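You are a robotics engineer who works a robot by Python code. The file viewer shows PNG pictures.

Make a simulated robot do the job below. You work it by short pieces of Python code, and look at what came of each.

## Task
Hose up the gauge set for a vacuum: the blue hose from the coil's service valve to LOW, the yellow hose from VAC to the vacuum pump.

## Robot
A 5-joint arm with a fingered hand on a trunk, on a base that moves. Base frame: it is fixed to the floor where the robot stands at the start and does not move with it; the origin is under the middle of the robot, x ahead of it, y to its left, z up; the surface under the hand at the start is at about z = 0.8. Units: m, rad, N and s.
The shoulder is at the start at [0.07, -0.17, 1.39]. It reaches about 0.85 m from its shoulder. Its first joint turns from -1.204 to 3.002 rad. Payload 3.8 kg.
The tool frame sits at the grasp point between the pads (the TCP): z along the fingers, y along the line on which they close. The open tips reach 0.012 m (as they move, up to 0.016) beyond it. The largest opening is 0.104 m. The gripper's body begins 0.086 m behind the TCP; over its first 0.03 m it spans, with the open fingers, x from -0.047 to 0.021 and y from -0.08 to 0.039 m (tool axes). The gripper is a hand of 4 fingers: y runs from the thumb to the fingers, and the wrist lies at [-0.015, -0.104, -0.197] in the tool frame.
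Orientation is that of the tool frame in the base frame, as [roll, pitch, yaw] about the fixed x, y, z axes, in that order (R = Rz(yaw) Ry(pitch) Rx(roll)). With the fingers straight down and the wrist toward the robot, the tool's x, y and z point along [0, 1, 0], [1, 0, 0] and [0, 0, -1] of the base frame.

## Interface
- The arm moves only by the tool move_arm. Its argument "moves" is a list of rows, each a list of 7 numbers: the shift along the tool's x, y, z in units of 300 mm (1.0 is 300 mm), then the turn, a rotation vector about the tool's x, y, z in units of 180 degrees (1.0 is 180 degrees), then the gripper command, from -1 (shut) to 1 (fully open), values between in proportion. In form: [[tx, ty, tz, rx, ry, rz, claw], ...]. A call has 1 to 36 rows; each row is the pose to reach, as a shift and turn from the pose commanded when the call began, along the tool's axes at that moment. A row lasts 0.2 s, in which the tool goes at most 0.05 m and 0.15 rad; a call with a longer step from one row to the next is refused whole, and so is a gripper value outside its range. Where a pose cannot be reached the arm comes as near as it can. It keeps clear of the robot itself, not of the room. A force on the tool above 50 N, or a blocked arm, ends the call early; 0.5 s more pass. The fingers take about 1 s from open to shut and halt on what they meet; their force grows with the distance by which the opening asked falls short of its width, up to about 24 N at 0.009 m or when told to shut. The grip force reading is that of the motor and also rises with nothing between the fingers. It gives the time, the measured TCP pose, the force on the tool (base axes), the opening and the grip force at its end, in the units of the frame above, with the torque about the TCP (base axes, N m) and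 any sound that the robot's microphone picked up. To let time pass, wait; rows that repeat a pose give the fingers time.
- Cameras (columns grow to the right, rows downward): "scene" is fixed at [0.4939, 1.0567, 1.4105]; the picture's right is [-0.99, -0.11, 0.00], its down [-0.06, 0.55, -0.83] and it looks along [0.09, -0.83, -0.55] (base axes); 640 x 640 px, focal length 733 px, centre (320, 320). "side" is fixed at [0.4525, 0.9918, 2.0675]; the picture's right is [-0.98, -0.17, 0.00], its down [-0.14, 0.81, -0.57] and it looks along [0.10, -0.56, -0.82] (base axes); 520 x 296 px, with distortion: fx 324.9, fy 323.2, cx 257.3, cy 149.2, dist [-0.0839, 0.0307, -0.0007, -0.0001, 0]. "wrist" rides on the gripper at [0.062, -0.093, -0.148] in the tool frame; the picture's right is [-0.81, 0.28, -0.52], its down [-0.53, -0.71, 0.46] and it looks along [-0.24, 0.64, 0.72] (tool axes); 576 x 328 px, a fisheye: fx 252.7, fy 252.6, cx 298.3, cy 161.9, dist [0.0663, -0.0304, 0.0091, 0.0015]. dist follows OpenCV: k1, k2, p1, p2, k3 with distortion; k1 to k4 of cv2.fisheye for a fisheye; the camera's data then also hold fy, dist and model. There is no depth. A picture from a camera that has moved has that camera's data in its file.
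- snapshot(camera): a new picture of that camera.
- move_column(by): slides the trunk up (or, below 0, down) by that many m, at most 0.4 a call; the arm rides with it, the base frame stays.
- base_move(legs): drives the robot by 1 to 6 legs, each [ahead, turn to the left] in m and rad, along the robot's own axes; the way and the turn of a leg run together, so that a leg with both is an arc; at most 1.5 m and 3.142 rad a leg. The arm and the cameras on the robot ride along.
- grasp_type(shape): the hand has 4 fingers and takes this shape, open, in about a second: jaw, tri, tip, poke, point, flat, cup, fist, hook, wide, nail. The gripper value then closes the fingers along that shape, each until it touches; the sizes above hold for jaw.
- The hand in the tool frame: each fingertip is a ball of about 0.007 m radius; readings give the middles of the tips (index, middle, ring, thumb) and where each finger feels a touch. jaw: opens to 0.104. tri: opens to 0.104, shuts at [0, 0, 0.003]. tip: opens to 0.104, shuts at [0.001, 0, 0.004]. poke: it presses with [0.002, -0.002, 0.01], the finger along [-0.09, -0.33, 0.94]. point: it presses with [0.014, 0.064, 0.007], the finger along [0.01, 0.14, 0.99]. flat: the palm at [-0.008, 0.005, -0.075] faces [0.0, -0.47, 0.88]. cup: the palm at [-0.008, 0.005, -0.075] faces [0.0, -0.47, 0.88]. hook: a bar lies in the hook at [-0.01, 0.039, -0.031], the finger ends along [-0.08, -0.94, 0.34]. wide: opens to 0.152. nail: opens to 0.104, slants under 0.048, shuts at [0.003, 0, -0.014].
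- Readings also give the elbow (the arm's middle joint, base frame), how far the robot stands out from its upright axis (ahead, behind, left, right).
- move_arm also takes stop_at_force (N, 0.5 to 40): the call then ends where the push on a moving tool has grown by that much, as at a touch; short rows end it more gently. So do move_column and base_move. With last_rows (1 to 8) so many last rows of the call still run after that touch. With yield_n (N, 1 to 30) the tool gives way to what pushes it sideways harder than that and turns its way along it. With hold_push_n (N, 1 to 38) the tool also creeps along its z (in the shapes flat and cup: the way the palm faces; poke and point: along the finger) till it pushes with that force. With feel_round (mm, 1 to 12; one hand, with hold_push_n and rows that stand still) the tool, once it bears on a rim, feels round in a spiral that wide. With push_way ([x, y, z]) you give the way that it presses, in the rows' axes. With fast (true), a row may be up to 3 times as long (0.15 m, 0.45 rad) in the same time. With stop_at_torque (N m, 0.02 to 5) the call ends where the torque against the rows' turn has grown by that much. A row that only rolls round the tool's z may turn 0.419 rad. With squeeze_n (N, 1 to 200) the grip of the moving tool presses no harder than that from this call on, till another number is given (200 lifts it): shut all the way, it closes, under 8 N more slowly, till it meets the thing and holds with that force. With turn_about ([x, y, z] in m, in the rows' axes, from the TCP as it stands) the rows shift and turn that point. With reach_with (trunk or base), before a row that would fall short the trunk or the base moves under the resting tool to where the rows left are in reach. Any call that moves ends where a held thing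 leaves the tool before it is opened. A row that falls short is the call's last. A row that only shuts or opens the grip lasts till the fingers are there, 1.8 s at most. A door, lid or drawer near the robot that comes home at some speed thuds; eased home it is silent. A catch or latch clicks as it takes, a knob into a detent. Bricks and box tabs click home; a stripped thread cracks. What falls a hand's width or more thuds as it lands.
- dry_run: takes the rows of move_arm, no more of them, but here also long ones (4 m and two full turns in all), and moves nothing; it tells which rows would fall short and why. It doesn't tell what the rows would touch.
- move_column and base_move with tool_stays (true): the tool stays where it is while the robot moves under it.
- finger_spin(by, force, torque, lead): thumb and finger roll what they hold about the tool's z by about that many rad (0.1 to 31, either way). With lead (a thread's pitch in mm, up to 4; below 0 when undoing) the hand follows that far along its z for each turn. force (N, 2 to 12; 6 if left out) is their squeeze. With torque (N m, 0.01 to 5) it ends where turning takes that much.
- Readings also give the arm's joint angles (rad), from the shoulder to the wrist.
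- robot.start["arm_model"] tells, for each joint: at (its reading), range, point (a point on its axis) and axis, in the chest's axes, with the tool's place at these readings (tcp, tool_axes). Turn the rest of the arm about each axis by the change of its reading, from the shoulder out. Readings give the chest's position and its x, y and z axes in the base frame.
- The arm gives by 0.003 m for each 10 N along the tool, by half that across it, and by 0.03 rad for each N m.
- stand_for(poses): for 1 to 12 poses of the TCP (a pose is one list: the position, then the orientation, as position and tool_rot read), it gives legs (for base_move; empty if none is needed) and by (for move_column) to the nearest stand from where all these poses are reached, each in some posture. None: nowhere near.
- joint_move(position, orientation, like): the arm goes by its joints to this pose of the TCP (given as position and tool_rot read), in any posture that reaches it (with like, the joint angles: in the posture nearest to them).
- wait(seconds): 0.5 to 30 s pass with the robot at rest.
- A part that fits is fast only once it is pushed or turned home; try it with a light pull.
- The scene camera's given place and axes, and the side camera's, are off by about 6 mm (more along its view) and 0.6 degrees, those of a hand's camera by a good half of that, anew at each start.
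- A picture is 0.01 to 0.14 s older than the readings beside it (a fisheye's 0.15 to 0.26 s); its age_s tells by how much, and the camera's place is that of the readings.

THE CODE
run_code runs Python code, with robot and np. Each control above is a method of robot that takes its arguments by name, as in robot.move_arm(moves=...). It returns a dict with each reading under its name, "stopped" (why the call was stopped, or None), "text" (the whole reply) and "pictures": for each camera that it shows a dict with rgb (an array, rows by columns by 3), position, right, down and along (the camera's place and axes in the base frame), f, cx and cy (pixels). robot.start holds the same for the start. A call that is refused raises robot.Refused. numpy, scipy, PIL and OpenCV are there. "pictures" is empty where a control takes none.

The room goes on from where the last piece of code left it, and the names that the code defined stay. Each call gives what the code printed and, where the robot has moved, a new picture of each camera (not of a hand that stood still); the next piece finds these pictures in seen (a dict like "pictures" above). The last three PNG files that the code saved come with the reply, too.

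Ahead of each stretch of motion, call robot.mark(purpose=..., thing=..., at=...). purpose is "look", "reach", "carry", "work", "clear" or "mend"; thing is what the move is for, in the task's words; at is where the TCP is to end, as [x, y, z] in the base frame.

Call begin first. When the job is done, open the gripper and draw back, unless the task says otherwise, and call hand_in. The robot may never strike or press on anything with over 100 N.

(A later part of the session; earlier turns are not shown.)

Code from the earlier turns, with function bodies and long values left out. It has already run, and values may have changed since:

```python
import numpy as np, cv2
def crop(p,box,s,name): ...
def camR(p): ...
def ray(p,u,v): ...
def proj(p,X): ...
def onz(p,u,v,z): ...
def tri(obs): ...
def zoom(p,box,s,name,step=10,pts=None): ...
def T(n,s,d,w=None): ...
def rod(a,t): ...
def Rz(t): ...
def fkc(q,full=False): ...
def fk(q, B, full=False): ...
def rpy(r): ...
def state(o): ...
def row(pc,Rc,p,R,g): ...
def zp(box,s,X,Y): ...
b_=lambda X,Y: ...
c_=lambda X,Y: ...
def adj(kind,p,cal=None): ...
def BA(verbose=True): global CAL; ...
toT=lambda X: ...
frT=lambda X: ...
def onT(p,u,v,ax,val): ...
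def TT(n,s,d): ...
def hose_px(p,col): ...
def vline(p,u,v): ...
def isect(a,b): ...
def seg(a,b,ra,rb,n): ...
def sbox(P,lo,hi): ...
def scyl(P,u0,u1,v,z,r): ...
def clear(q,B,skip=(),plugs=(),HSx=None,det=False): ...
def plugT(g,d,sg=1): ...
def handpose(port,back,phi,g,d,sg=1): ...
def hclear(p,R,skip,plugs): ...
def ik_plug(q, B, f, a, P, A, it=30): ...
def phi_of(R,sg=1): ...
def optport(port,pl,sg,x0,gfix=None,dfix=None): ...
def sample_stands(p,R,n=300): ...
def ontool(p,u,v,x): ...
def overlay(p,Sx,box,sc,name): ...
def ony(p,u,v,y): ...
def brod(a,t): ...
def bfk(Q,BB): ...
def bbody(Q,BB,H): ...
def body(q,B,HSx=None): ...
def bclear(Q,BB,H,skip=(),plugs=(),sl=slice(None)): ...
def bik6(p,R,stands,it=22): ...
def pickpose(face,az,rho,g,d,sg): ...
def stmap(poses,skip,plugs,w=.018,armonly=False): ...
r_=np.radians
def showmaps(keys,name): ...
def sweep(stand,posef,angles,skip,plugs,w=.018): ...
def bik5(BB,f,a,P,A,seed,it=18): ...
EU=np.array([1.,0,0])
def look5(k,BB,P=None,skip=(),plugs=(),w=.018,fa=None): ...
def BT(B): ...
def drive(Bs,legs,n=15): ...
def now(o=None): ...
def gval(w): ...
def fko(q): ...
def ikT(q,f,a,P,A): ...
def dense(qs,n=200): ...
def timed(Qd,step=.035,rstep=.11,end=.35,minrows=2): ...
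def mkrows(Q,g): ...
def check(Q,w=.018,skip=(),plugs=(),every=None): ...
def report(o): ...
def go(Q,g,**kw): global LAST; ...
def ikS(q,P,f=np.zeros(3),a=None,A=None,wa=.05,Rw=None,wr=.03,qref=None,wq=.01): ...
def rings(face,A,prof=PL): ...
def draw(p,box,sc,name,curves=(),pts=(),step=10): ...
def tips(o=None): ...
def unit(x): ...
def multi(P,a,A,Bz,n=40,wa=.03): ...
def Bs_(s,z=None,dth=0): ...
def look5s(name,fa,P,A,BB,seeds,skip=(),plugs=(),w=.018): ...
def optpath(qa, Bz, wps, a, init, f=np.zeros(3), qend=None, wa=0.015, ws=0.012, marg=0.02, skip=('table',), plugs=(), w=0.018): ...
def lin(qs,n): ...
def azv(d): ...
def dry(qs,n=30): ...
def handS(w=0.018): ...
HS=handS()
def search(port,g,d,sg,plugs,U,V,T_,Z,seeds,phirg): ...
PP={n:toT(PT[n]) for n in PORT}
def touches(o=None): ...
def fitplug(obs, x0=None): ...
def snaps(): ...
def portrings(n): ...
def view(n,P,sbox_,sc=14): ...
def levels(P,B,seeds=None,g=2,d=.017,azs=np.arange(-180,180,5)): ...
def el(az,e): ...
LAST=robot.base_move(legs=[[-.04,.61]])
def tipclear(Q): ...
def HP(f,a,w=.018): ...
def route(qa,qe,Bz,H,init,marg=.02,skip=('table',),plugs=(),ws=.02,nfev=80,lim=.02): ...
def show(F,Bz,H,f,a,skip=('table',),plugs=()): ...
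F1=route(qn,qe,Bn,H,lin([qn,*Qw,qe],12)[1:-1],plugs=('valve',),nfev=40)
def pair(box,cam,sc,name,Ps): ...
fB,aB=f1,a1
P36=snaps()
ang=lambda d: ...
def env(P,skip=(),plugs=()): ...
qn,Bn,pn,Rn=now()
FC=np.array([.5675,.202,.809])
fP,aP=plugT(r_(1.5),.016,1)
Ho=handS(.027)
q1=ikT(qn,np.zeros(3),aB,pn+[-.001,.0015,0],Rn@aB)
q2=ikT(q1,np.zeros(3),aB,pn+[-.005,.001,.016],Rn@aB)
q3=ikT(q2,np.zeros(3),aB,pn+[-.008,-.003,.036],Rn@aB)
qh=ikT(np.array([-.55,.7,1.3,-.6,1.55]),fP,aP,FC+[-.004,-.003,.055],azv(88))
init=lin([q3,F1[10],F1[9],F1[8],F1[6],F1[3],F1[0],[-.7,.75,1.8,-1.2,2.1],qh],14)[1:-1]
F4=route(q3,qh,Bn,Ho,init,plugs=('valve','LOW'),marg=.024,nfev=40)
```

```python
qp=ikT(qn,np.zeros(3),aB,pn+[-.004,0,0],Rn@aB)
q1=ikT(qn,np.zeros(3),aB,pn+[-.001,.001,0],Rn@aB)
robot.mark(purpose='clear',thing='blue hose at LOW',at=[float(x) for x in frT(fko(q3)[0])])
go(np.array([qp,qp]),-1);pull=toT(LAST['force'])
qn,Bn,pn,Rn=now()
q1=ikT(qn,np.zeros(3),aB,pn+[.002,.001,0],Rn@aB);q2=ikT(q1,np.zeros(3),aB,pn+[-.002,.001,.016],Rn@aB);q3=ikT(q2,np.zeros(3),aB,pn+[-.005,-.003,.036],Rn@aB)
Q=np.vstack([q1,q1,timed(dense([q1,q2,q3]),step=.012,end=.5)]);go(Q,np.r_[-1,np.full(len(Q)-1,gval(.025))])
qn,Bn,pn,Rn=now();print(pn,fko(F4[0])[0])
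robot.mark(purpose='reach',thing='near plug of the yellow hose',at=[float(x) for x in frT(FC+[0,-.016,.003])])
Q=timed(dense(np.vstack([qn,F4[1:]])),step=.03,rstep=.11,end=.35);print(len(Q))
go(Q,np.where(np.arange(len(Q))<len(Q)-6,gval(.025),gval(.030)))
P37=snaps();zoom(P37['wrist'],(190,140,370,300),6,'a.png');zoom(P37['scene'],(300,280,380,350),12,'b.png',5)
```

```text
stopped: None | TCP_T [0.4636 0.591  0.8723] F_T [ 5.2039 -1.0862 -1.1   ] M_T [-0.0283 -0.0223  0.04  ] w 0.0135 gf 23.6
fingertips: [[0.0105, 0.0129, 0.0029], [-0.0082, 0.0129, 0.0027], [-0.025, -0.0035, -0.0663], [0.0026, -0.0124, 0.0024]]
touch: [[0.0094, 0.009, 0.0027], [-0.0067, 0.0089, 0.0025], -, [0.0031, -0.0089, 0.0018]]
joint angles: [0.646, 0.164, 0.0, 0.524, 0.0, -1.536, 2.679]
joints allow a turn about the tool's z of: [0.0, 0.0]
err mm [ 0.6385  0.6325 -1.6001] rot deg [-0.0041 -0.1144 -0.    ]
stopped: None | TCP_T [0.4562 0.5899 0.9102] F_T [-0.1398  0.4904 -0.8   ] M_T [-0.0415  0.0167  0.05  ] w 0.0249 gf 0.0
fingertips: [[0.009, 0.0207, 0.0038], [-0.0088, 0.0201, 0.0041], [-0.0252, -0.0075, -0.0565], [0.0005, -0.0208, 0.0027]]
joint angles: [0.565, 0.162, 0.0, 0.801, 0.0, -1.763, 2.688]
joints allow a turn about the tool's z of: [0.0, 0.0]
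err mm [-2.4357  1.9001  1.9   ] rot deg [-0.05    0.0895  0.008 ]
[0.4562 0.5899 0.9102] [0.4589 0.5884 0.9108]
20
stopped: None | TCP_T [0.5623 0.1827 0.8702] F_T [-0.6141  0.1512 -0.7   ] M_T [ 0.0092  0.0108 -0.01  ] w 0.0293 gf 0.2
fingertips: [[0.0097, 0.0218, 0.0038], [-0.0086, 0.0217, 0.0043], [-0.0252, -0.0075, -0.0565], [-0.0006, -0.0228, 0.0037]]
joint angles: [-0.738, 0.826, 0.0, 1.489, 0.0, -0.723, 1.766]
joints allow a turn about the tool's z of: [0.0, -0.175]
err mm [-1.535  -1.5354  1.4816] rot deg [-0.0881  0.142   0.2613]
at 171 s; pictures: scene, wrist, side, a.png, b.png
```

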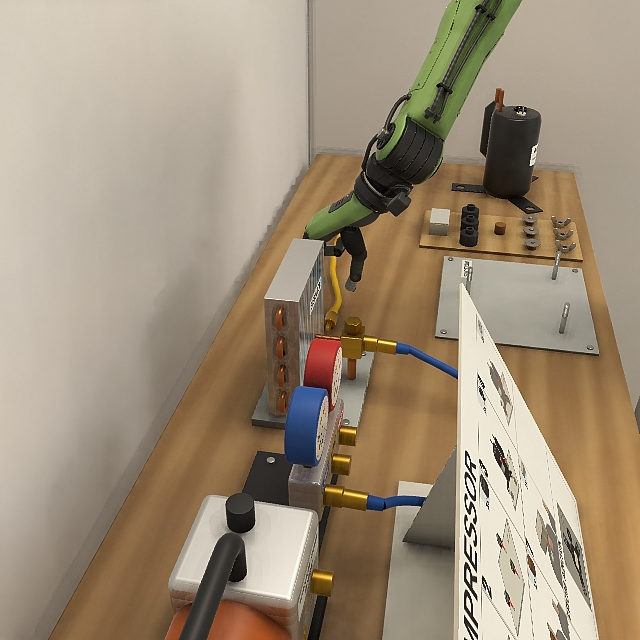

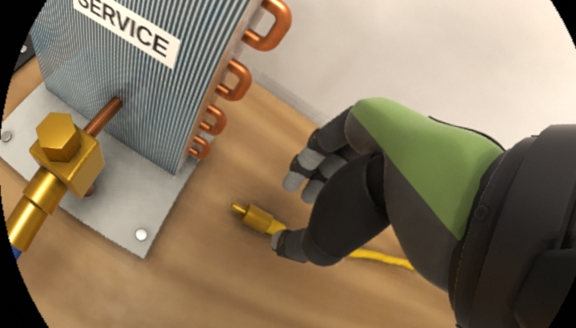

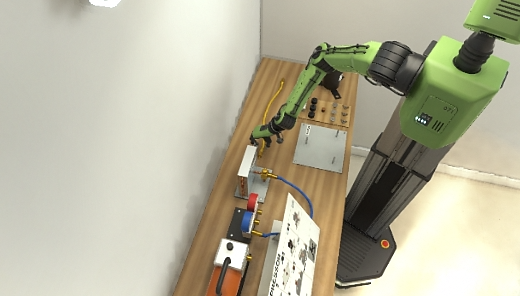

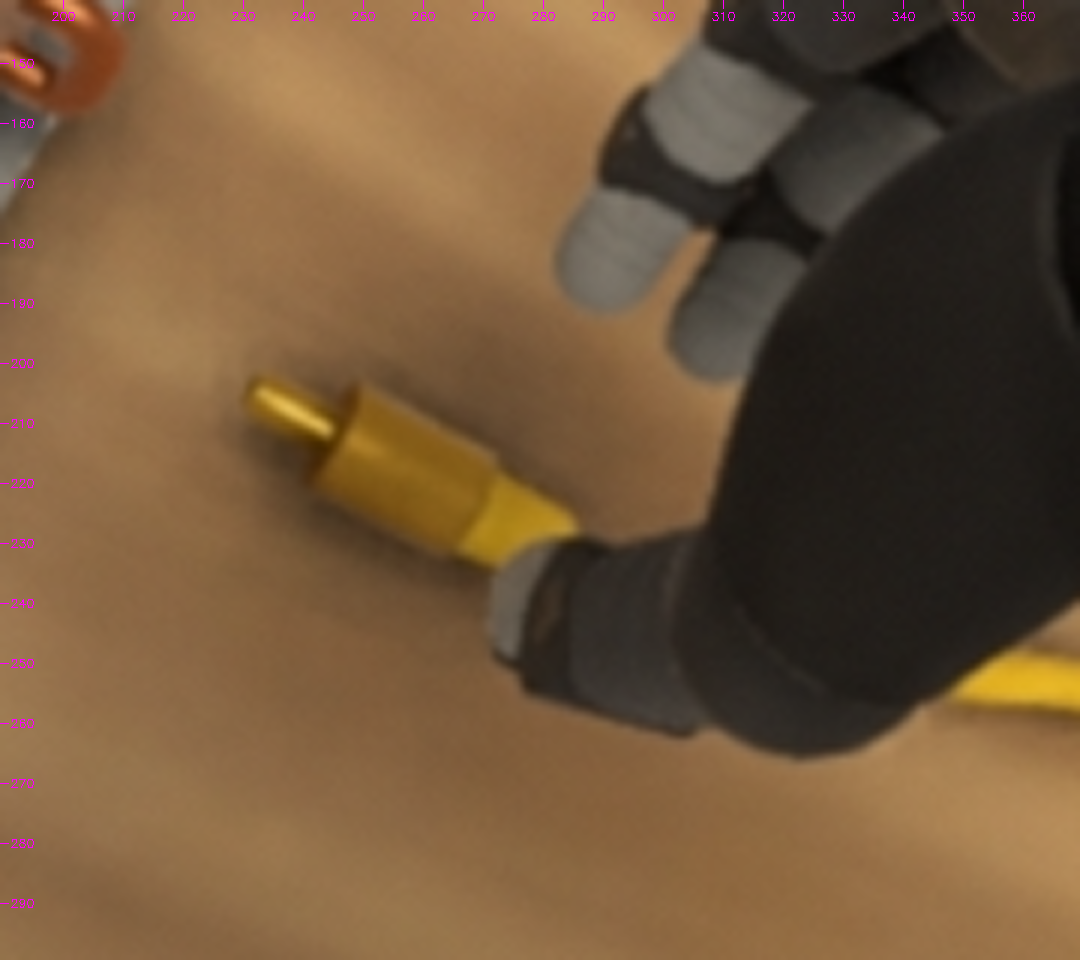

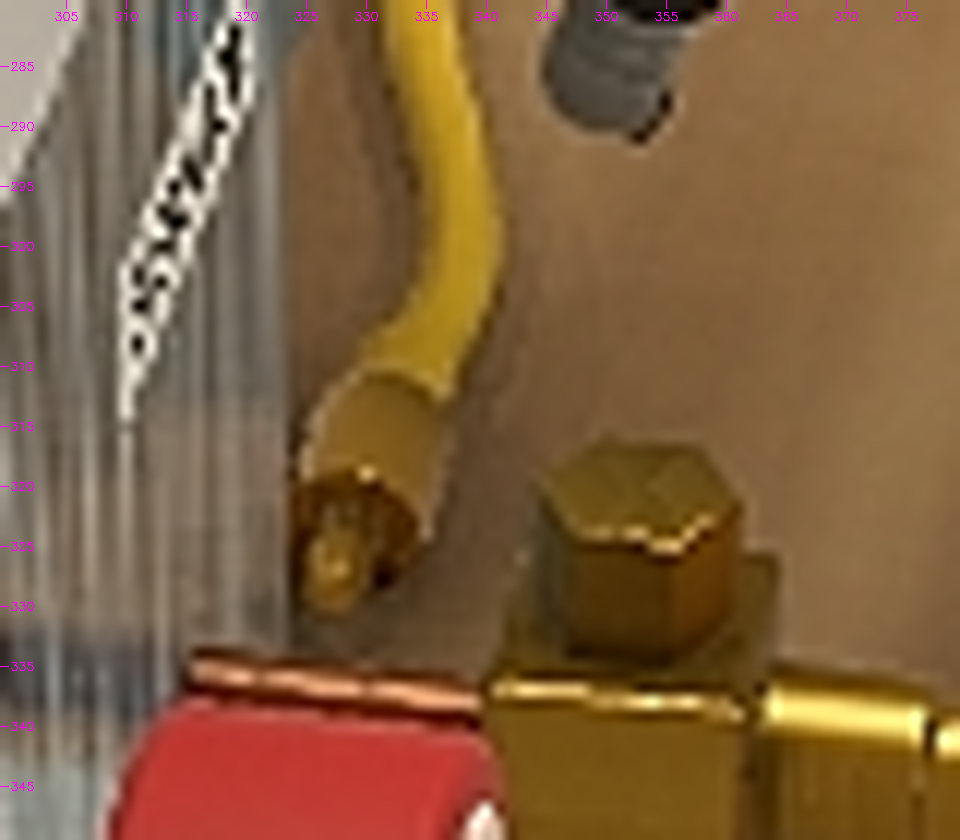

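```python
W=adj('W',P37['wrist']);S=adj('S',P37['scene']);qn,Bn,pn,Rn=now()
pc=np.array([onT(W,*uv,2,.809) for uv in [(231,204.8),(245.3,212),(267.5,223.5)]]);print(np.round(pc,4),ang(pc[0]-pc[2]))
print(toT(tri([(W,245.3,212),(S,329,324)])[0]),toT(tri([(W,231,204.8),(S,327.3,328)])[0]))
FC=pc[1]*[1,1,0]+[0,0,.809];azC=ang(pc[0]-pc[2])
qa=ikT(qn,fP,aP,FC+[0,0,.02],azv(azC));qb=ikT(qa,fP,aP,FC+[0,0,-.002],azv(azC))
Q=timed(dense([qn,qa,qb]),step=.012,end=.5);check(Q,.03,skip=('table',),plugs=('valve',))
go(Q,gval(.030),stop_at_force=3);print(tips())
P38=snaps();zoom(P38['wrist'],(220,150,340,260),9,'a.png',5)
```

```text
[[0.5693 0.2146 0.809 ]
 [0.5701 0.2    0.809 ]
 [0.5707 0.1761 0.809 ]] 92.02326786745219
[0.5678 0.2003 0.8087] [0.567  0.2152 0.8111]
rows 7 min clear (0.0476, 'coil', 8) at 4 end (0.0477, 'coil', 8)
stopped: stopped in row 7: the force on the tool changed by as much as was asked; the commanded pose now lies on the row's line, as far along as the tool got | TCP_T [0.5716 0.1841 0.8135] F_T [-0.0241  0.299   0.9   ] M_T [-0.0191 -0.0116 -0.01  ] w 0.0302 gf 0.1
fingertips: [[0.0097, 0.0218, 0.0038], [-0.0086, 0.0217, 0.0043], [-0.0252, -0.0075, -0.0565], [-0.0006, -0.0228, 0.0037]]
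touch: [[0.0124, 0.0222, 0.0113], -, -, -]
joint angles: [-0.539, 0.688, 0.0, 1.176, 0.0, -0.522, 1.524]
joints allow a turn about the tool's z of: [0.349, -0.175]
stopped in row 7: the force on the tool changed by as much as was asked; the commanded pose now lies on the row's line, as far along as the tool got
err mm [0.741  0.0749 3.5091] rot deg [-0.1597 -0.177  -0.3819]
[[0.5928 0.1943 0.8079]
 [0.5932 0.176  0.8079]
 [0.5688 0.1605 0.8711]
 [0.5486 0.1828 0.8114]]
at 174 s; pictures: scene, wrist, side, a.png
```

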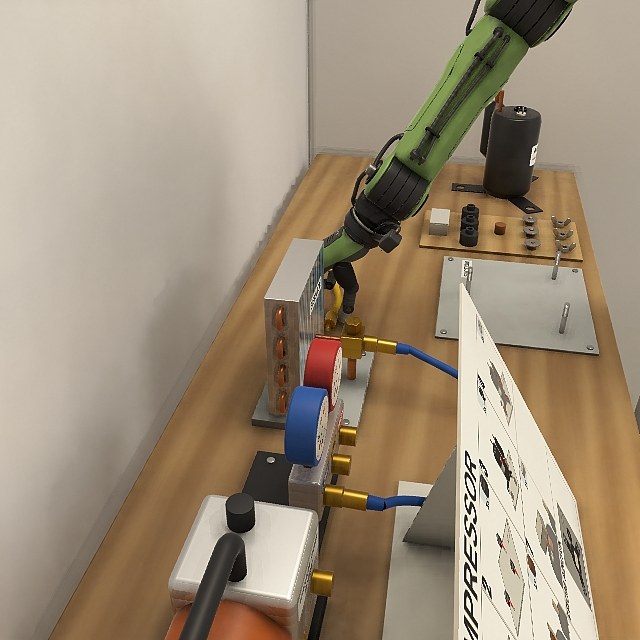

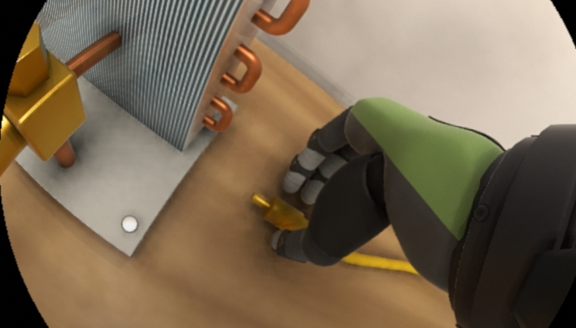

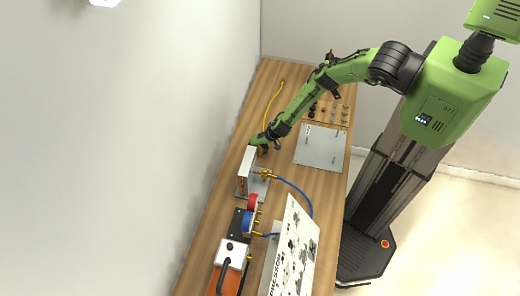

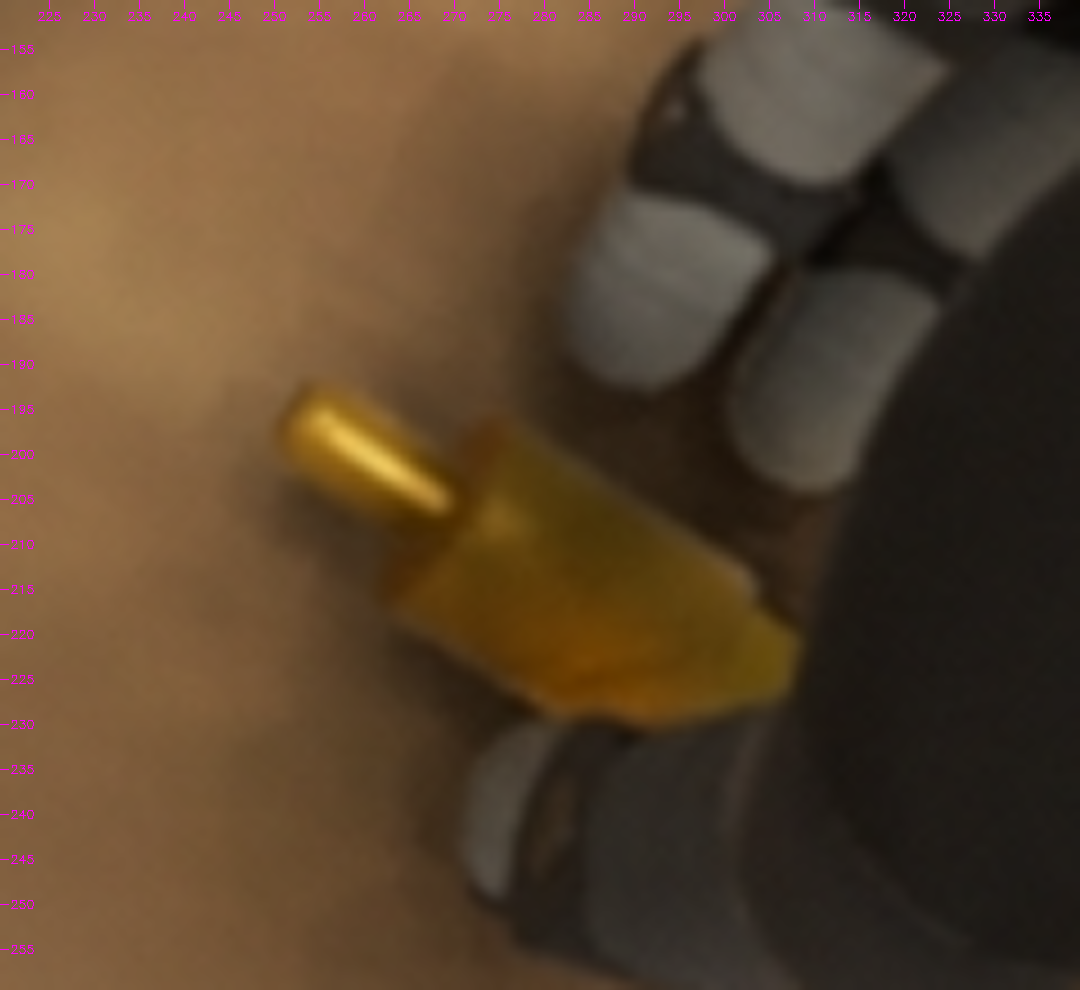

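```python
W=adj('W',P38['wrist']);qn,Bn,pn,Rn=now()
pt=[Rn.T@(onT(W,*uv,2,.809)-pn) for uv in [(252,195.3),(269,206.3),(296.5,223)]];print(np.round(pt,4))
d=Rn@np.array([pt[1][0]-.016,pt[1][1],0]);d[2]=0;print(d);A0=Rn@aP
q1=ikT(qn,np.zeros(3),aP,pn+d*.7+[0,0,.0005],A0);q2=ikT(q1,np.zeros(3),aP,pn+d+[0,0,-.0003],A0);q3=ikT(q1,np.zeros(3),aP,pn+d+[0,0,-.001],A0)
go(np.array([q1,q2,q3,q3]),[gval(.027),gval(.023),gval(.02),-1],squeeze_n=7);print(tips())
P39=snaps();zoom(P39['wrist'],(220,150,340,260),9,'a.png',5)
```

```text
[[ 0.0323 -0.004   0.0039]
 [ 0.018  -0.0044  0.0043]
 [-0.0063 -0.0045  0.005 ]]
[-0.0044  0.0018  0.    ]
stopped: None | TCP_T [0.5673 0.1866 0.8129] F_T [-0.3231  0.275   1.9   ] M_T [-0.0191 -0.0116  0.01  ] w 0.0207 gf 7.0
fingertips: [[0.008, 0.0158, 0.0026], [-0.0086, 0.0147, 0.0027], [-0.0251, -0.0052, -0.0649], [0.0003, -0.0123, 0.0019]]
touch: [[0.01, 0.0115, 0.0054], [-0.0076, 0.0105, 0.0032], -, [0.0005, -0.0077, 0.0021]]
joint angles: [-0.541, 0.682, 0.0, 1.187, 0.0, -0.531, 1.52]
joints allow a turn about the tool's z of: [0.349, -0.175]
err mm [0.1255 0.6234 0.4   ] rot deg [ 0.0574 -0.0203 -0.0074]
[[0.5826 0.195  0.8089]
 [0.582  0.1783 0.8093]
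 [0.5677 0.1633 0.8787]
 [0.5549 0.1865 0.8119]]
at 176 s; pictures: scene, wrist, side, a.png
```

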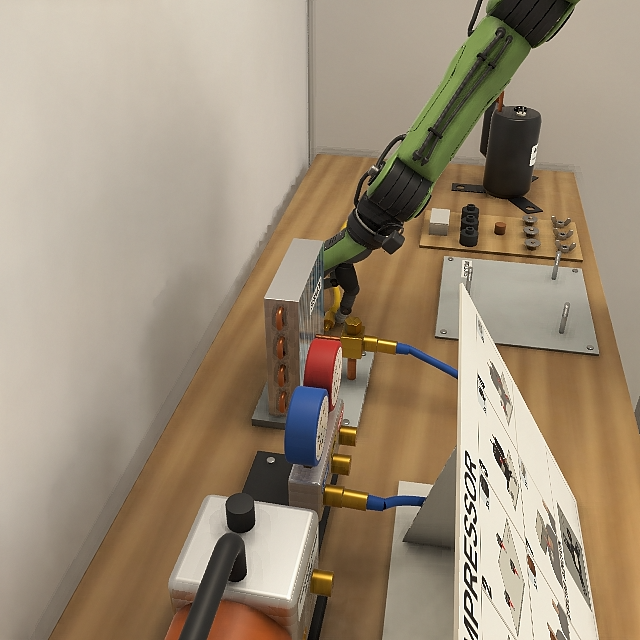

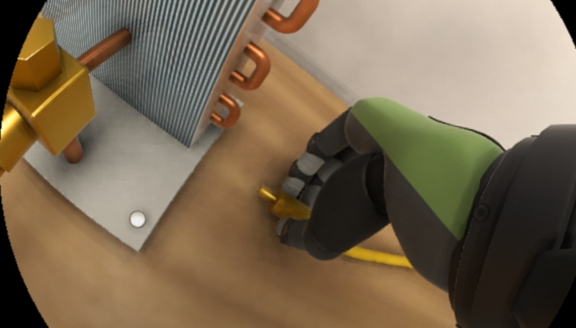

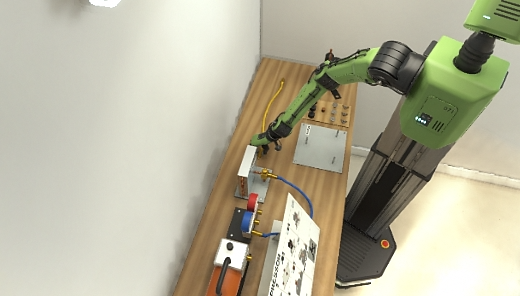

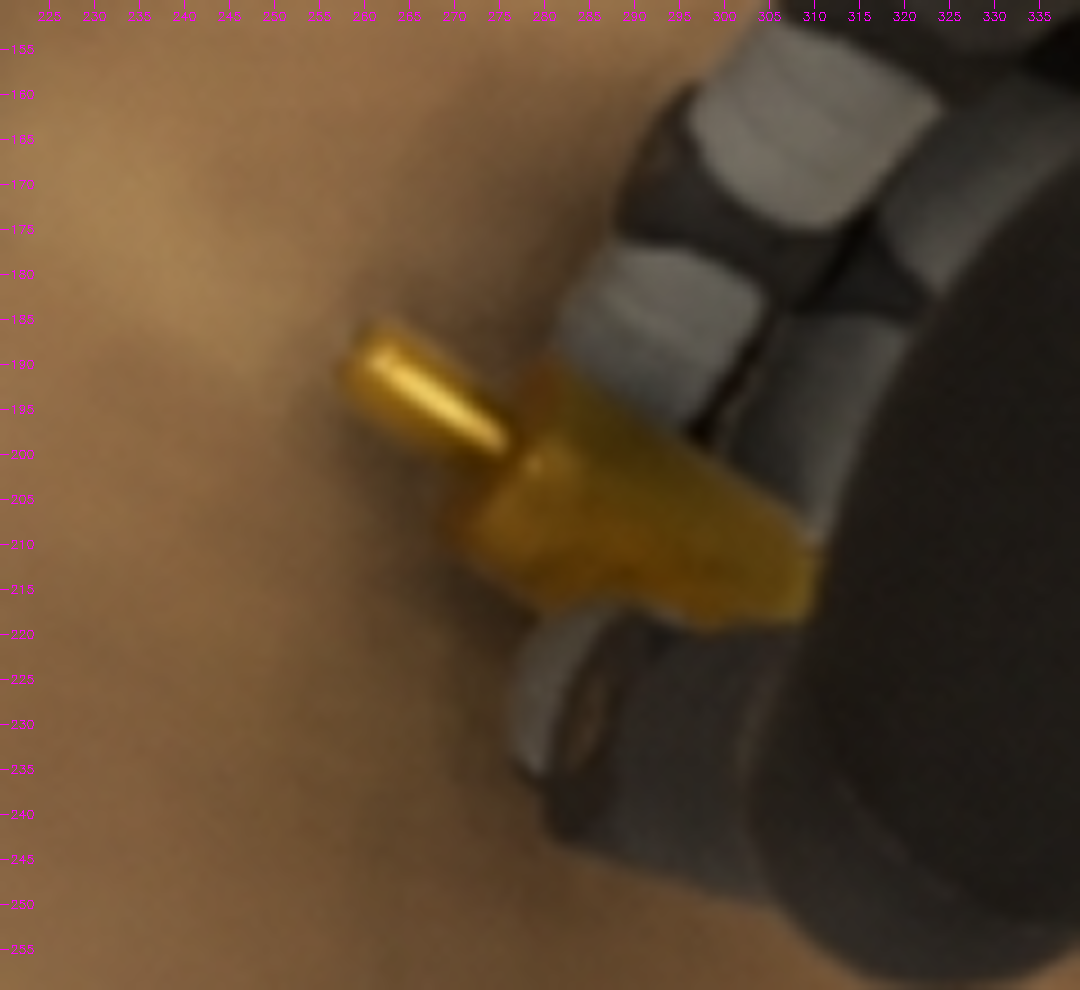

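```python
qn,Bn,pn,Rn=now()
q1=ikT(qn,np.zeros(3),aP,pn+[0,0,-.0042],Rn@aP);go(lin([qn,q1],4)[1:],-1);print(tips())
qn,Bn,pn,Rn=now()
go(np.array([qn]),-1,squeeze_n=200);print(tips())
robot.mark(purpose='carry',thing='near plug of the yellow hose to VAC',at=[float(x) for x in frT([.45,.546,.874])])
qn,Bn,pn,Rn=now();A0=Rn@aP
qs=[ikT(qn,np.zeros(3),aP,pn+d,el(az,e)) for d,az,e in (([0,0,.003],92,0),([0,0,.008],92,0),([-.001,0,.016],91,1),([-.005,.001,.027],87,3),([-.013,.003,.04],80,5),([-.024,.006,.052],72,7),([-.034,.009,.061],65,8),([-.04,.011,.066],61,8))];go(np.array(qs),-1)
P40=snaps();zoom(P40['wrist'],(220,150,340,260),9,'a.png',5);zoom(P40['scene'],(310,230,400,330),10,'b.png',5)
```

```text
stopped: None | TCP_T [0.5683 0.1878 0.8123] F_T [ 0.1558 -0.6897 10.5   ] M_T [ 0.0694 -0.1148 -0.06  ] w 0.0212 gf 6.7
fingertips: [[0.0081, 0.0155, 0.0028], [-0.0086, 0.0147, 0.0027], [-0.0253, -0.0052, -0.0663], [0.001, -0.0136, 0.002]]
touch: [[0.0107, 0.0131, 0.0085], [-0.008, 0.0089, 0.0012], -, [0.0002, -0.0085, 0.0025]]
joint angles: [-0.532, 0.679, 0.0, 1.173, 0.0, -0.522, 1.515]
joints allow a turn about the tool's z of: [0.349, 0.0]
err mm [1.0082 1.1847 3.6   ] rot deg [ 0.0065 -0.2193  0.0034]
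[[0.5833 0.1962 0.8081]
 [0.583  0.1795 0.8088]
 [0.5687 0.1644 0.8795]
 [0.5545 0.1883 0.8113]]
stopped: None | TCP_T [0.5684 0.1881 0.8125] F_T [-0.4537 -1.8423 10.9   ] M_T [ 0.0678 -0.0949 -0.01  ] w 0.018 gf 24.0
mean force: [0.21, -0.98, 10.4]
fingertips: [[0.0081, 0.0155, 0.0028], [-0.0096, 0.0137, 0.0039], [-0.0251, -0.0049, -0.0644], [0.0014, -0.0118, 0.0023]]
touch: [[0.0106, 0.012, 0.0052], [-0.0078, 0.0106, 0.0024], -, [0.0, -0.007, 0.0023]]
joint angles: [-0.532, 0.681, 0.0, 1.173, 0.0, -0.522, 1.517]
joints allow a turn about the tool's z of: [0.349, 0.0]
err mm [0.1753 0.3151 0.2   ] rot deg [ 0.1736 -0.0519  0.0588]
[[0.5834 0.1966 0.8084]
 [0.5821 0.1788 0.8079]
 [0.569  0.1646 0.8777]
 [0.5565 0.1891 0.811 ]]
stopped: None | TCP_T [0.5291 0.1992 0.8749] F_T [-0.3426 -0.7298 -0.8   ] M_T [0.069  0.0156 0.08  ] w 0.0161 gf 24.6
fingertips: [[0.0081, 0.0141, 0.0029], [-0.0104, 0.0147, 0.0032], [-0.0247, -0.0045, -0.066], [-0.002, -0.0123, 0.0013]]
touch: [[0.0077, 0.0087, 0.0024], [-0.0077, 0.0101, 0.0037], -, [-0.0011, -0.0066, 0.0021]]
joint angles: [-0.719, 0.749, 0.0, 1.628, 0.0, -1.016, 2.175]
joints allow a turn about the tool's z of: [0.0, 0.0]
err mm [ 0.6845  0.0826 -3.6   ] rot deg [-0.2266  0.2408  0.0717]
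at 180 s; pictures: scene, wrist, side, a.png, b.png
```

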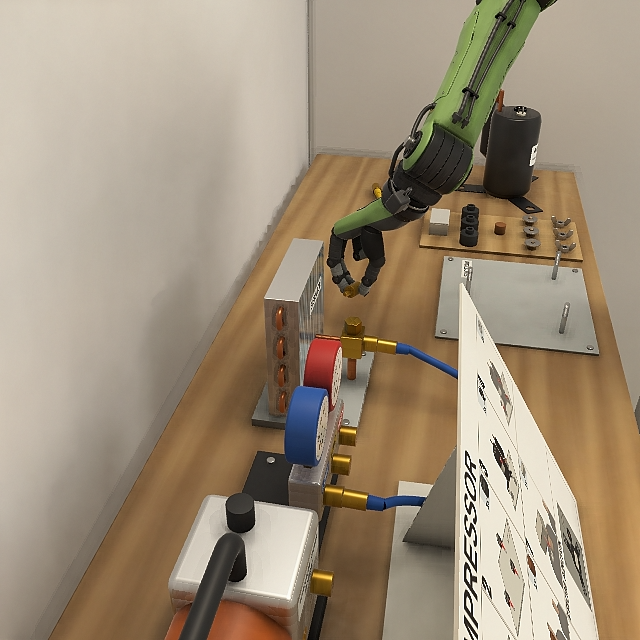

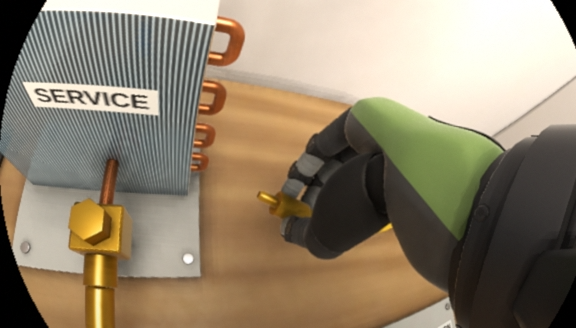

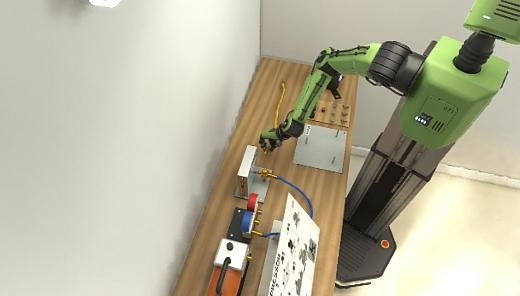

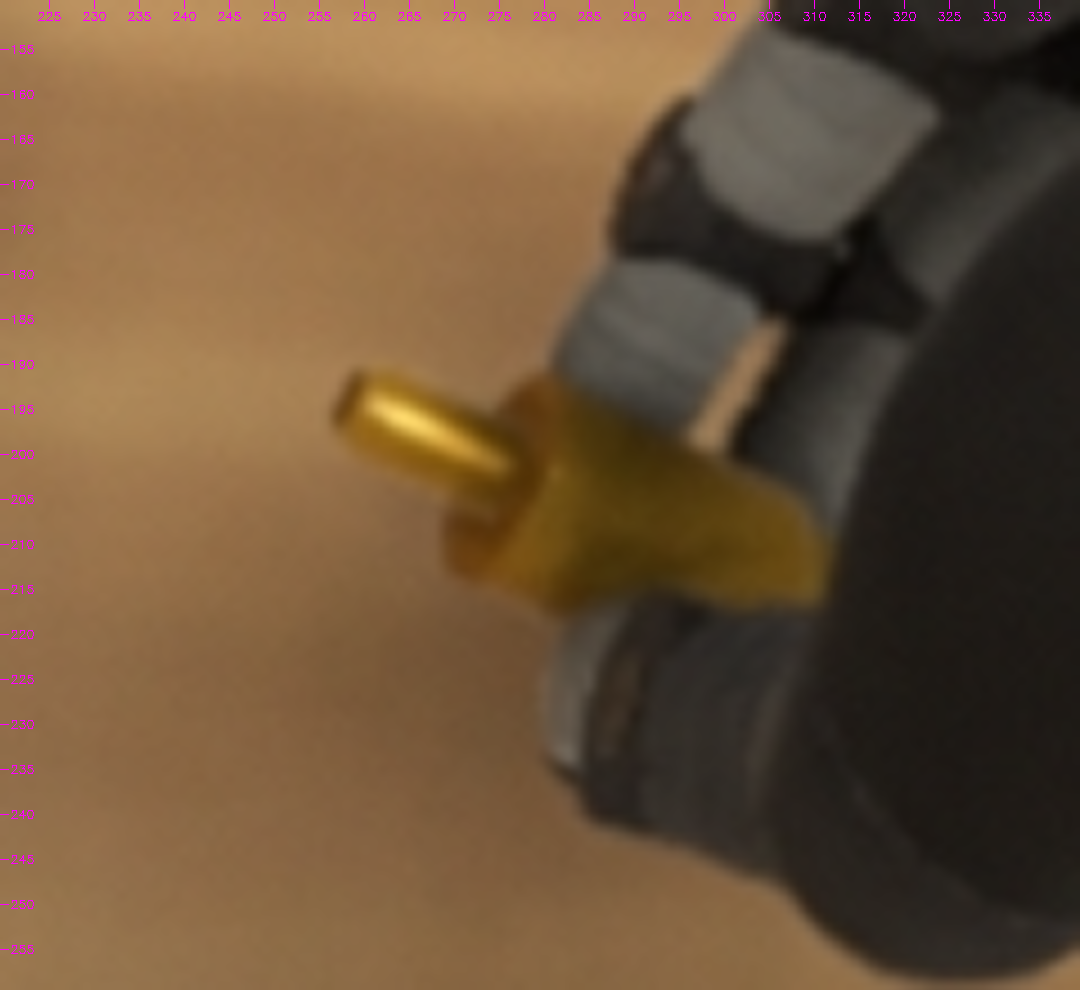

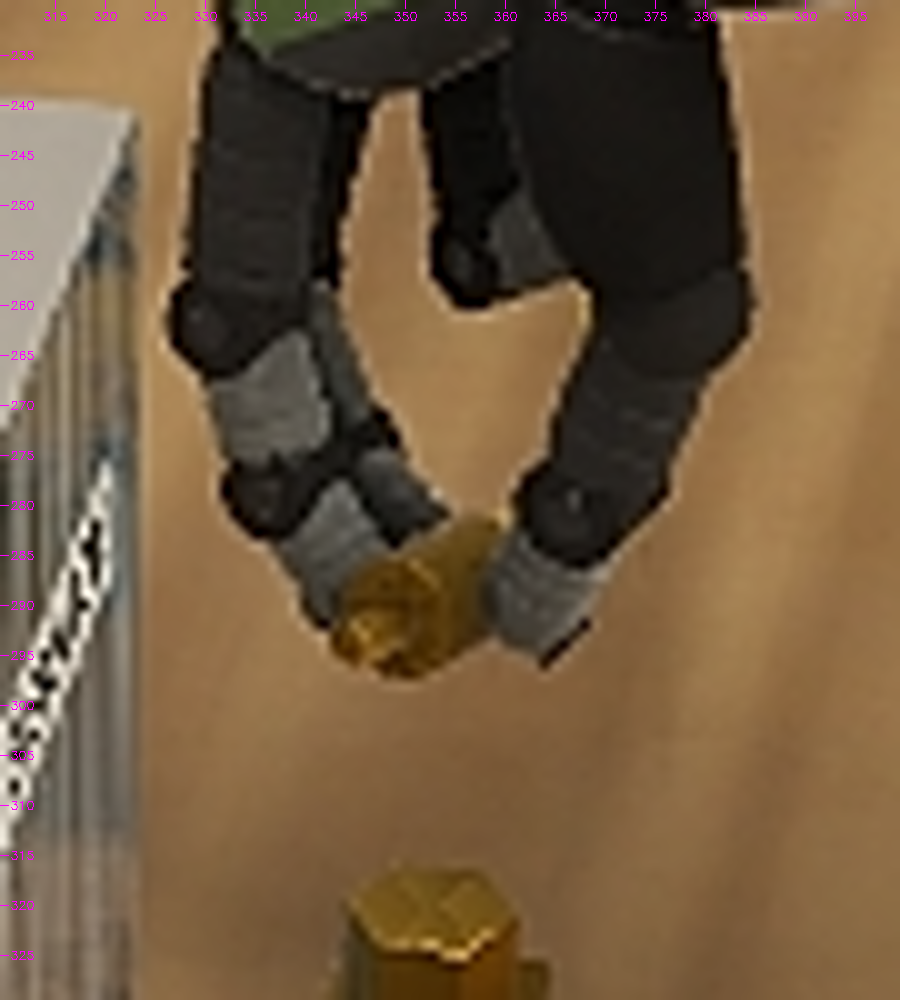

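```python
D=adj('D',P40['side']);qn,Bn,pn,Rn=now();W=adj('W',P40['wrist']);S=adj('S',P40['scene'])
f1,a1=fitplug([(W,.014,(258,194)),(W,0,(275.7,202.5)),(S,.014,(344.5,293.5)),(S,0,(349,291))])
Jp=pn+Rn@(f1-a1*.04);print(Jp,Rn@a1)
pair((250,70,310,165),'side',10,'a.png',[P36,P40])
draw(D,(250,70,310,165),10,'b.png',[frT(np.array([Jp,Jp-Rn@a1*.06]))],[Jp])
print(onT(W,388,228,2,.81),onT(W,388,228,2,.83))
```

```text
f [ 0.0144 -0.0001  0.0004] a [ 0.9888 -0.1375 -0.0578] res [ 0.3  0.4 -0.3  0.1 -0.7 -0.  -0.3 -0.4]
[0.5218 0.1751 0.8692] [0.3538 0.9193 0.1724]
[0.5244 0.043  0.81  ] [0.5205 0.0636 0.83  ]
at 180 s; pictures: t.png, a.png, b.png
```

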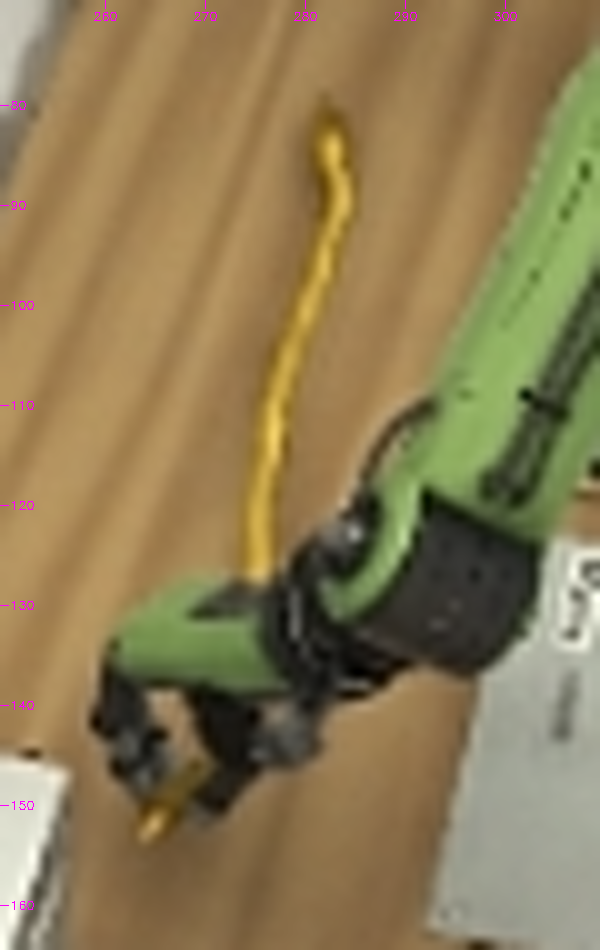

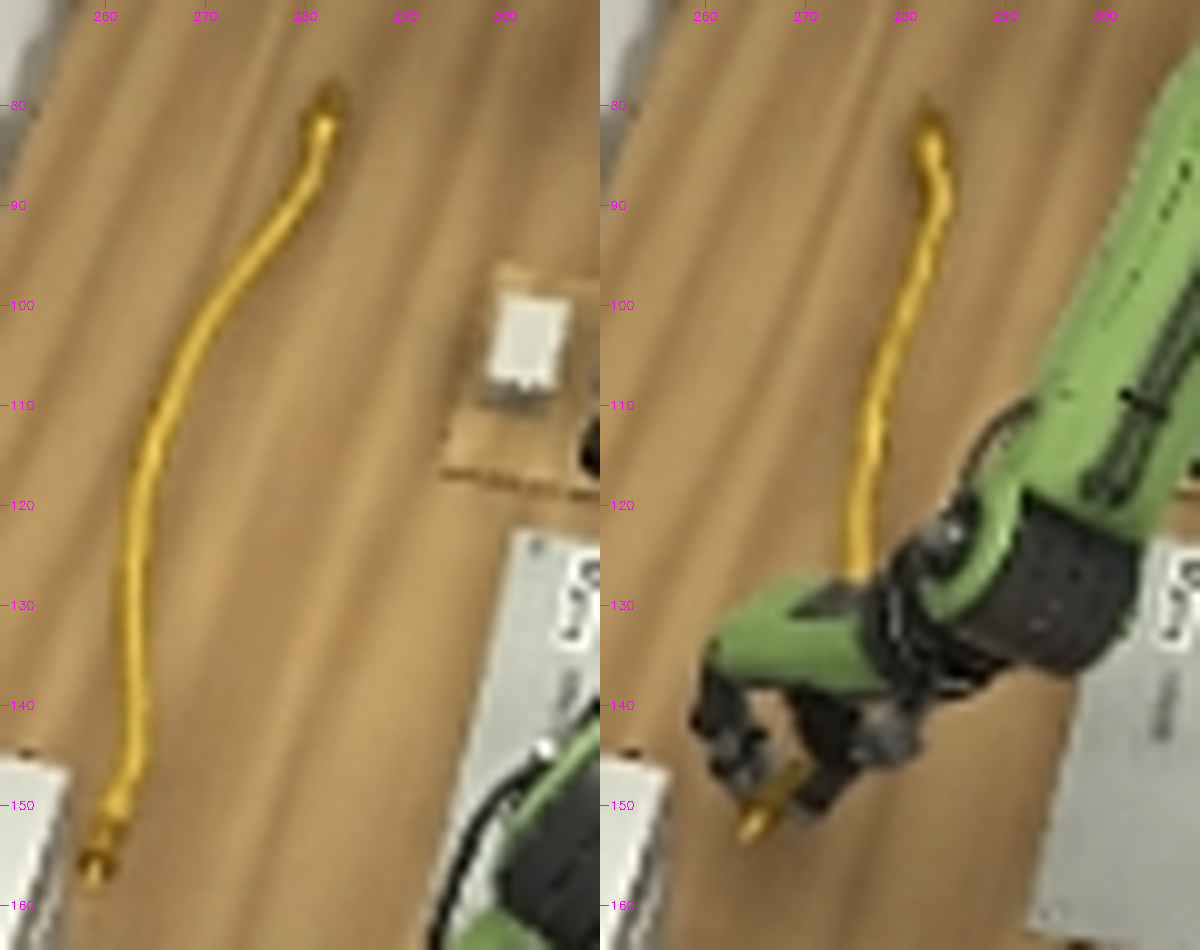

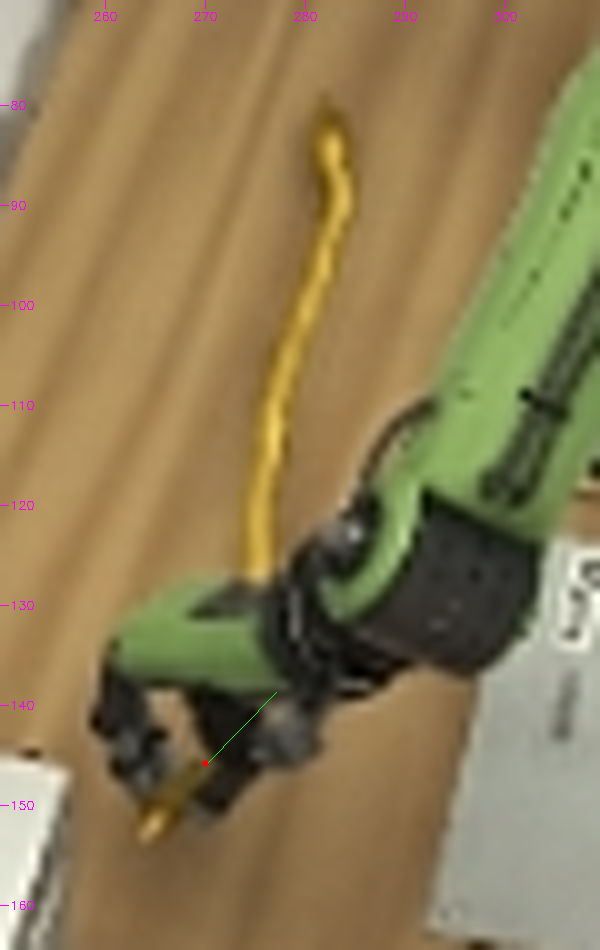

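```python
MVAC=PP['VAC']+[0,.002,.0015]
for a in ([.989,-.1375,-.058],[.98,-.2,-.06],[.98,-.2,0],[.98,-.2,-.12]):
  a=unit(a);f=np.array([0,.001,.003])+a*.0145
  for dB in ((0,0),(0,-.1),(0,-.2)):
    B=drive(Bn,[dB])[-1]
    for s in (0,-.0165):
        Q,ok,roll,sv=bik5(np.array([B]),f,a,MVAC+[s,0,0],EU,[.45,.15,.87,-1.6,2.57],30);print(np.round(a,2),dB,s,ok,np.round(roll,1),np.round(Q[0],2),np.round(sv,3),clear(Q[0],B,('table','VAC'),('valve','LOW'),HS,True))
```

```text
[ 0.99 -0.14 -0.06] (0, 0) 0 [ True] [7.5] [ 0.67  0.2   0.42 -1.61  2.68] [0.024] [(0.0052, 'g2', 35), (0.0074, 'pHIGH', 1), (0.0089, 'g1', 33), (0.0093, 'pLOW', 18)]
[ 0.99 -0.14 -0.06] (0, 0) -0.0165 [ True] [7.1] [ 0.6   0.18  0.56 -1.69  2.71] [0.031] [(0.0092, 'pLOW', 18), (0.0207, 'pHIGH', 1), (0.0208, 'g2', 35), (0.0222, 'board', 53)]
[ 0.99 -0.14 -0.06] (0, -0.1) 0 [ True] [14.4] [ 0.6   0.13  0.61 -1.61  2.64] [0.034] [(0.0054, 'pHIGH', 2), (0.0065, 'g1', 34), (0.01, 'g2', 35), (0.01, 'pLOW', 18)]
[ 0.99 -0.14 -0.06] (0, -0.1) -0.0165 [ True] [14.9] [ 0.54  0.11  0.73 -1.67  2.66] [0.04] [(0.0101, 'pLOW', 18), (0.019, 'pHIGH', 2), (0.0227, 'g1', 34), (0.0236, 'board', 53)]
[ 0.99 -0.14 -0.06] (0, -0.2) 0 [ True] [21.5] [ 0.57  0.07  0.71 -1.57  2.58] [0.04] [(0.0029, 'pHIGH', 2), (0.006, 'g1', 34), (0.0111, 'pLOW', 18), (0.0132, 'g2', 26)]
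[ 0.99 -0.14 -0.06] (0, -0.2) -0.0165 [ True] [22.4] [ 0.5   0.05  0.83 -1.61  2.6 ] [0.048] [(0.0112, 'pLOW', 18), (0.0177, 'pHIGH', 3), (0.0222, 'g1', 35), (0.0226, 'board', 54)]
[ 0.98 -0.2  -0.06] (0, 0) 0 [False] [11.7] [ 0.87  0.21  0.08 -1.4   2.71] [0.004] [(-0.003, 'g2', 34), (-0.0002, 'pLOW', 18), (-0.0, 'g1', 32), (0.0041, 'mani', 3)]
[ 0.98 -0.2  -0.06] (0, 0) -0.0165 [ True] [5.3] [ 0.72  0.18  0.31 -1.6   2.75] [0.016] [(0.0093, 'pLOW', 18), (0.0171, 'g2', 36), (0.0221, 'pHIGH', 1), (0.0253, 'g1', 34)]
[ 0.98 -0.2  -0.06] (0, -0.1) 0 [ True] [12.1] [ 0.71  0.13  0.39 -1.55  2.69] [0.019] [(0.006, 'g1', 34), (0.0061, 'g2', 35), (0.0072, 'pHIGH', 2), (0.0099, 'pLOW', 18)]
[ 0.98 -0.2  -0.06] (0, -0.1) -0.0165 [ True] [12.1] [ 0.63  0.11  0.56 -1.64  2.71] [0.029] [(0.0099, 'pLOW', 18), (0.0197, 'g2', 36), (0.021, 'pHIGH', 2), (0.022, 'g1', 34)]
[ 0.98 -0.2  -0.06] (0, -0.2) 0 [ True] [18.8] [ 0.65  0.07  0.54 -1.55  2.64] [0.027] [(0.0047, 'g1', 34), (0.0048, 'pHIGH', 2), (0.0101, 'g2', 26), (0.0107, 'pLOW', 18)]
[ 0.98 -0.2  -0.06] (0, -0.2) -0.0165 [ True] [19.5] [ 0.57  0.05  0.69 -1.61  2.65] [0.037] [(0.0108, 'pLOW', 18), (0.0197, 'pHIGH', 2), (0.0212, 'g1', 34), (0.0247, 'g2', 36)]
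[ 0.98 -0.2   0.  ] (0, 0) 0 [ True] [7.5] [ 0.64  0.19  0.48 -1.63  2.77] [0.028] [(0.0087, 'pHIGH', 1), (0.0095, 'pLOW', 18), (0.0099, 'g2', 35), (0.0149, 'g1', 33)]
[ 0.98 -0.2   0.  ] (0, 0) -0.0165 [ True] [7.3] [ 0.58  0.17  0.61 -1.7   2.8 ] [0.034] [(0.0095, 'pLOW', 18), (0.0182, 'board', 49), (0.0225, 'pHIGH', 1), (0.0252, 'g2', 36)]
[ 0.98 -0.2   0.  ] (0, -0.1) 0 [ True] [14.7] [ 0.58  0.13  0.66 -1.62  2.73] [0.037] [(0.0072, 'pHIGH', 2), (0.0102, 'pLOW', 18), (0.0117, 'g1', 34), (0.0144, 'g2', 35)]
[ 0.98 -0.2   0.  ] (0, -0.1) -0.0165 [ True] [15.3] [ 0.52  0.11  0.77 -1.67  2.75] [0.043] [(0.0103, 'pLOW', 18), (0.0201, 'board', 53), (0.0216, 'pHIGH', 2), (0.0281, 'g1', 34)]
[ 0.98 -0.2   0.  ] (0, -0.2) 0 [ True] [21.8] [ 0.54  0.06  0.75 -1.57  2.67] [0.043] [(0.0051, 'pHIGH', 2), (0.0113, 'pLOW', 18), (0.0114, 'g1', 34), (0.017, 'g2', 26)]
[ 0.98 -0.2   0.  ] (0, -0.2) -0.0165 [ True] [22.9] [ 0.48  0.05  0.87 -1.61  2.69] [0.05] [(0.0115, 'pLOW', 18), (0.0203, 'board', 53), (0.0206, 'pHIGH', 2), (0.0266, 'g1', 35)]
[ 0.97 -0.2  -0.12] (0, 0) 0 [False] [19.] [ 1.08  0.22  0.08 -1.21  2.67] [0.004] [(0.0031, 'handle', 18), (0.0163, 'knob', 9), (0.0374, 'g2', 14), (0.0383, 'pumpb', 9)]
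[ 0.97 -0.2  -0.12] (0, 0) -0.0165 [False] [6.7] [ 1.02  0.2   0.08 -1.25  2.69] [0.005] [(-0.002, 'knob', 0), (0.0066, 'g2', 14), (0.0083, 'pumpb', 9), (0.0187, 'handle', 18)]
[ 0.97 -0.2  -0.12] (0, -0.1) 0 [False] [14.1] [ 0.87  0.14  0.08 -1.39  2.64] [0.] [(-0.0011, 'g1', 33), (0.0001, 'g2', 26), (0.0014, 'pLOW', 18), (0.009, 'mani', 5)]
[ 0.97 -0.2  -0.12] (0, -0.1) -0.0165 [False] [10.8] [ 0.85  0.12  0.09 -1.44  2.67] [0.] [(0.0099, 'pLOW', 18), (0.0126, 'g2', 36), (0.0164, 'g1', 34), (0.0202, 'pHIGH', 2)]
[ 0.97 -0.2  -0.12] (0, -0.2) 0 [False] [17.3] [ 0.78  0.07  0.29 -1.48  2.61] [0.004] [(0.0009, 'g1', 34), (0.0063, 'pHIGH', 2), (0.0072, 'g2', 26), (0.013, 'pLOW', 18)]
[ 0.97 -0.2  -0.12] (0, -0.2) -0.0165 [ True] [16.4] [ 0.71  0.05  0.42 -1.55  2.63] [0.017] [(0.0103, 'pLOW', 18), (0.0145, 'g1', 34), (0.0155, 'g2', 36), (0.0189, 'pHIGH', 2)]
at 180 s; pictures: none, as the robot has not moved
```

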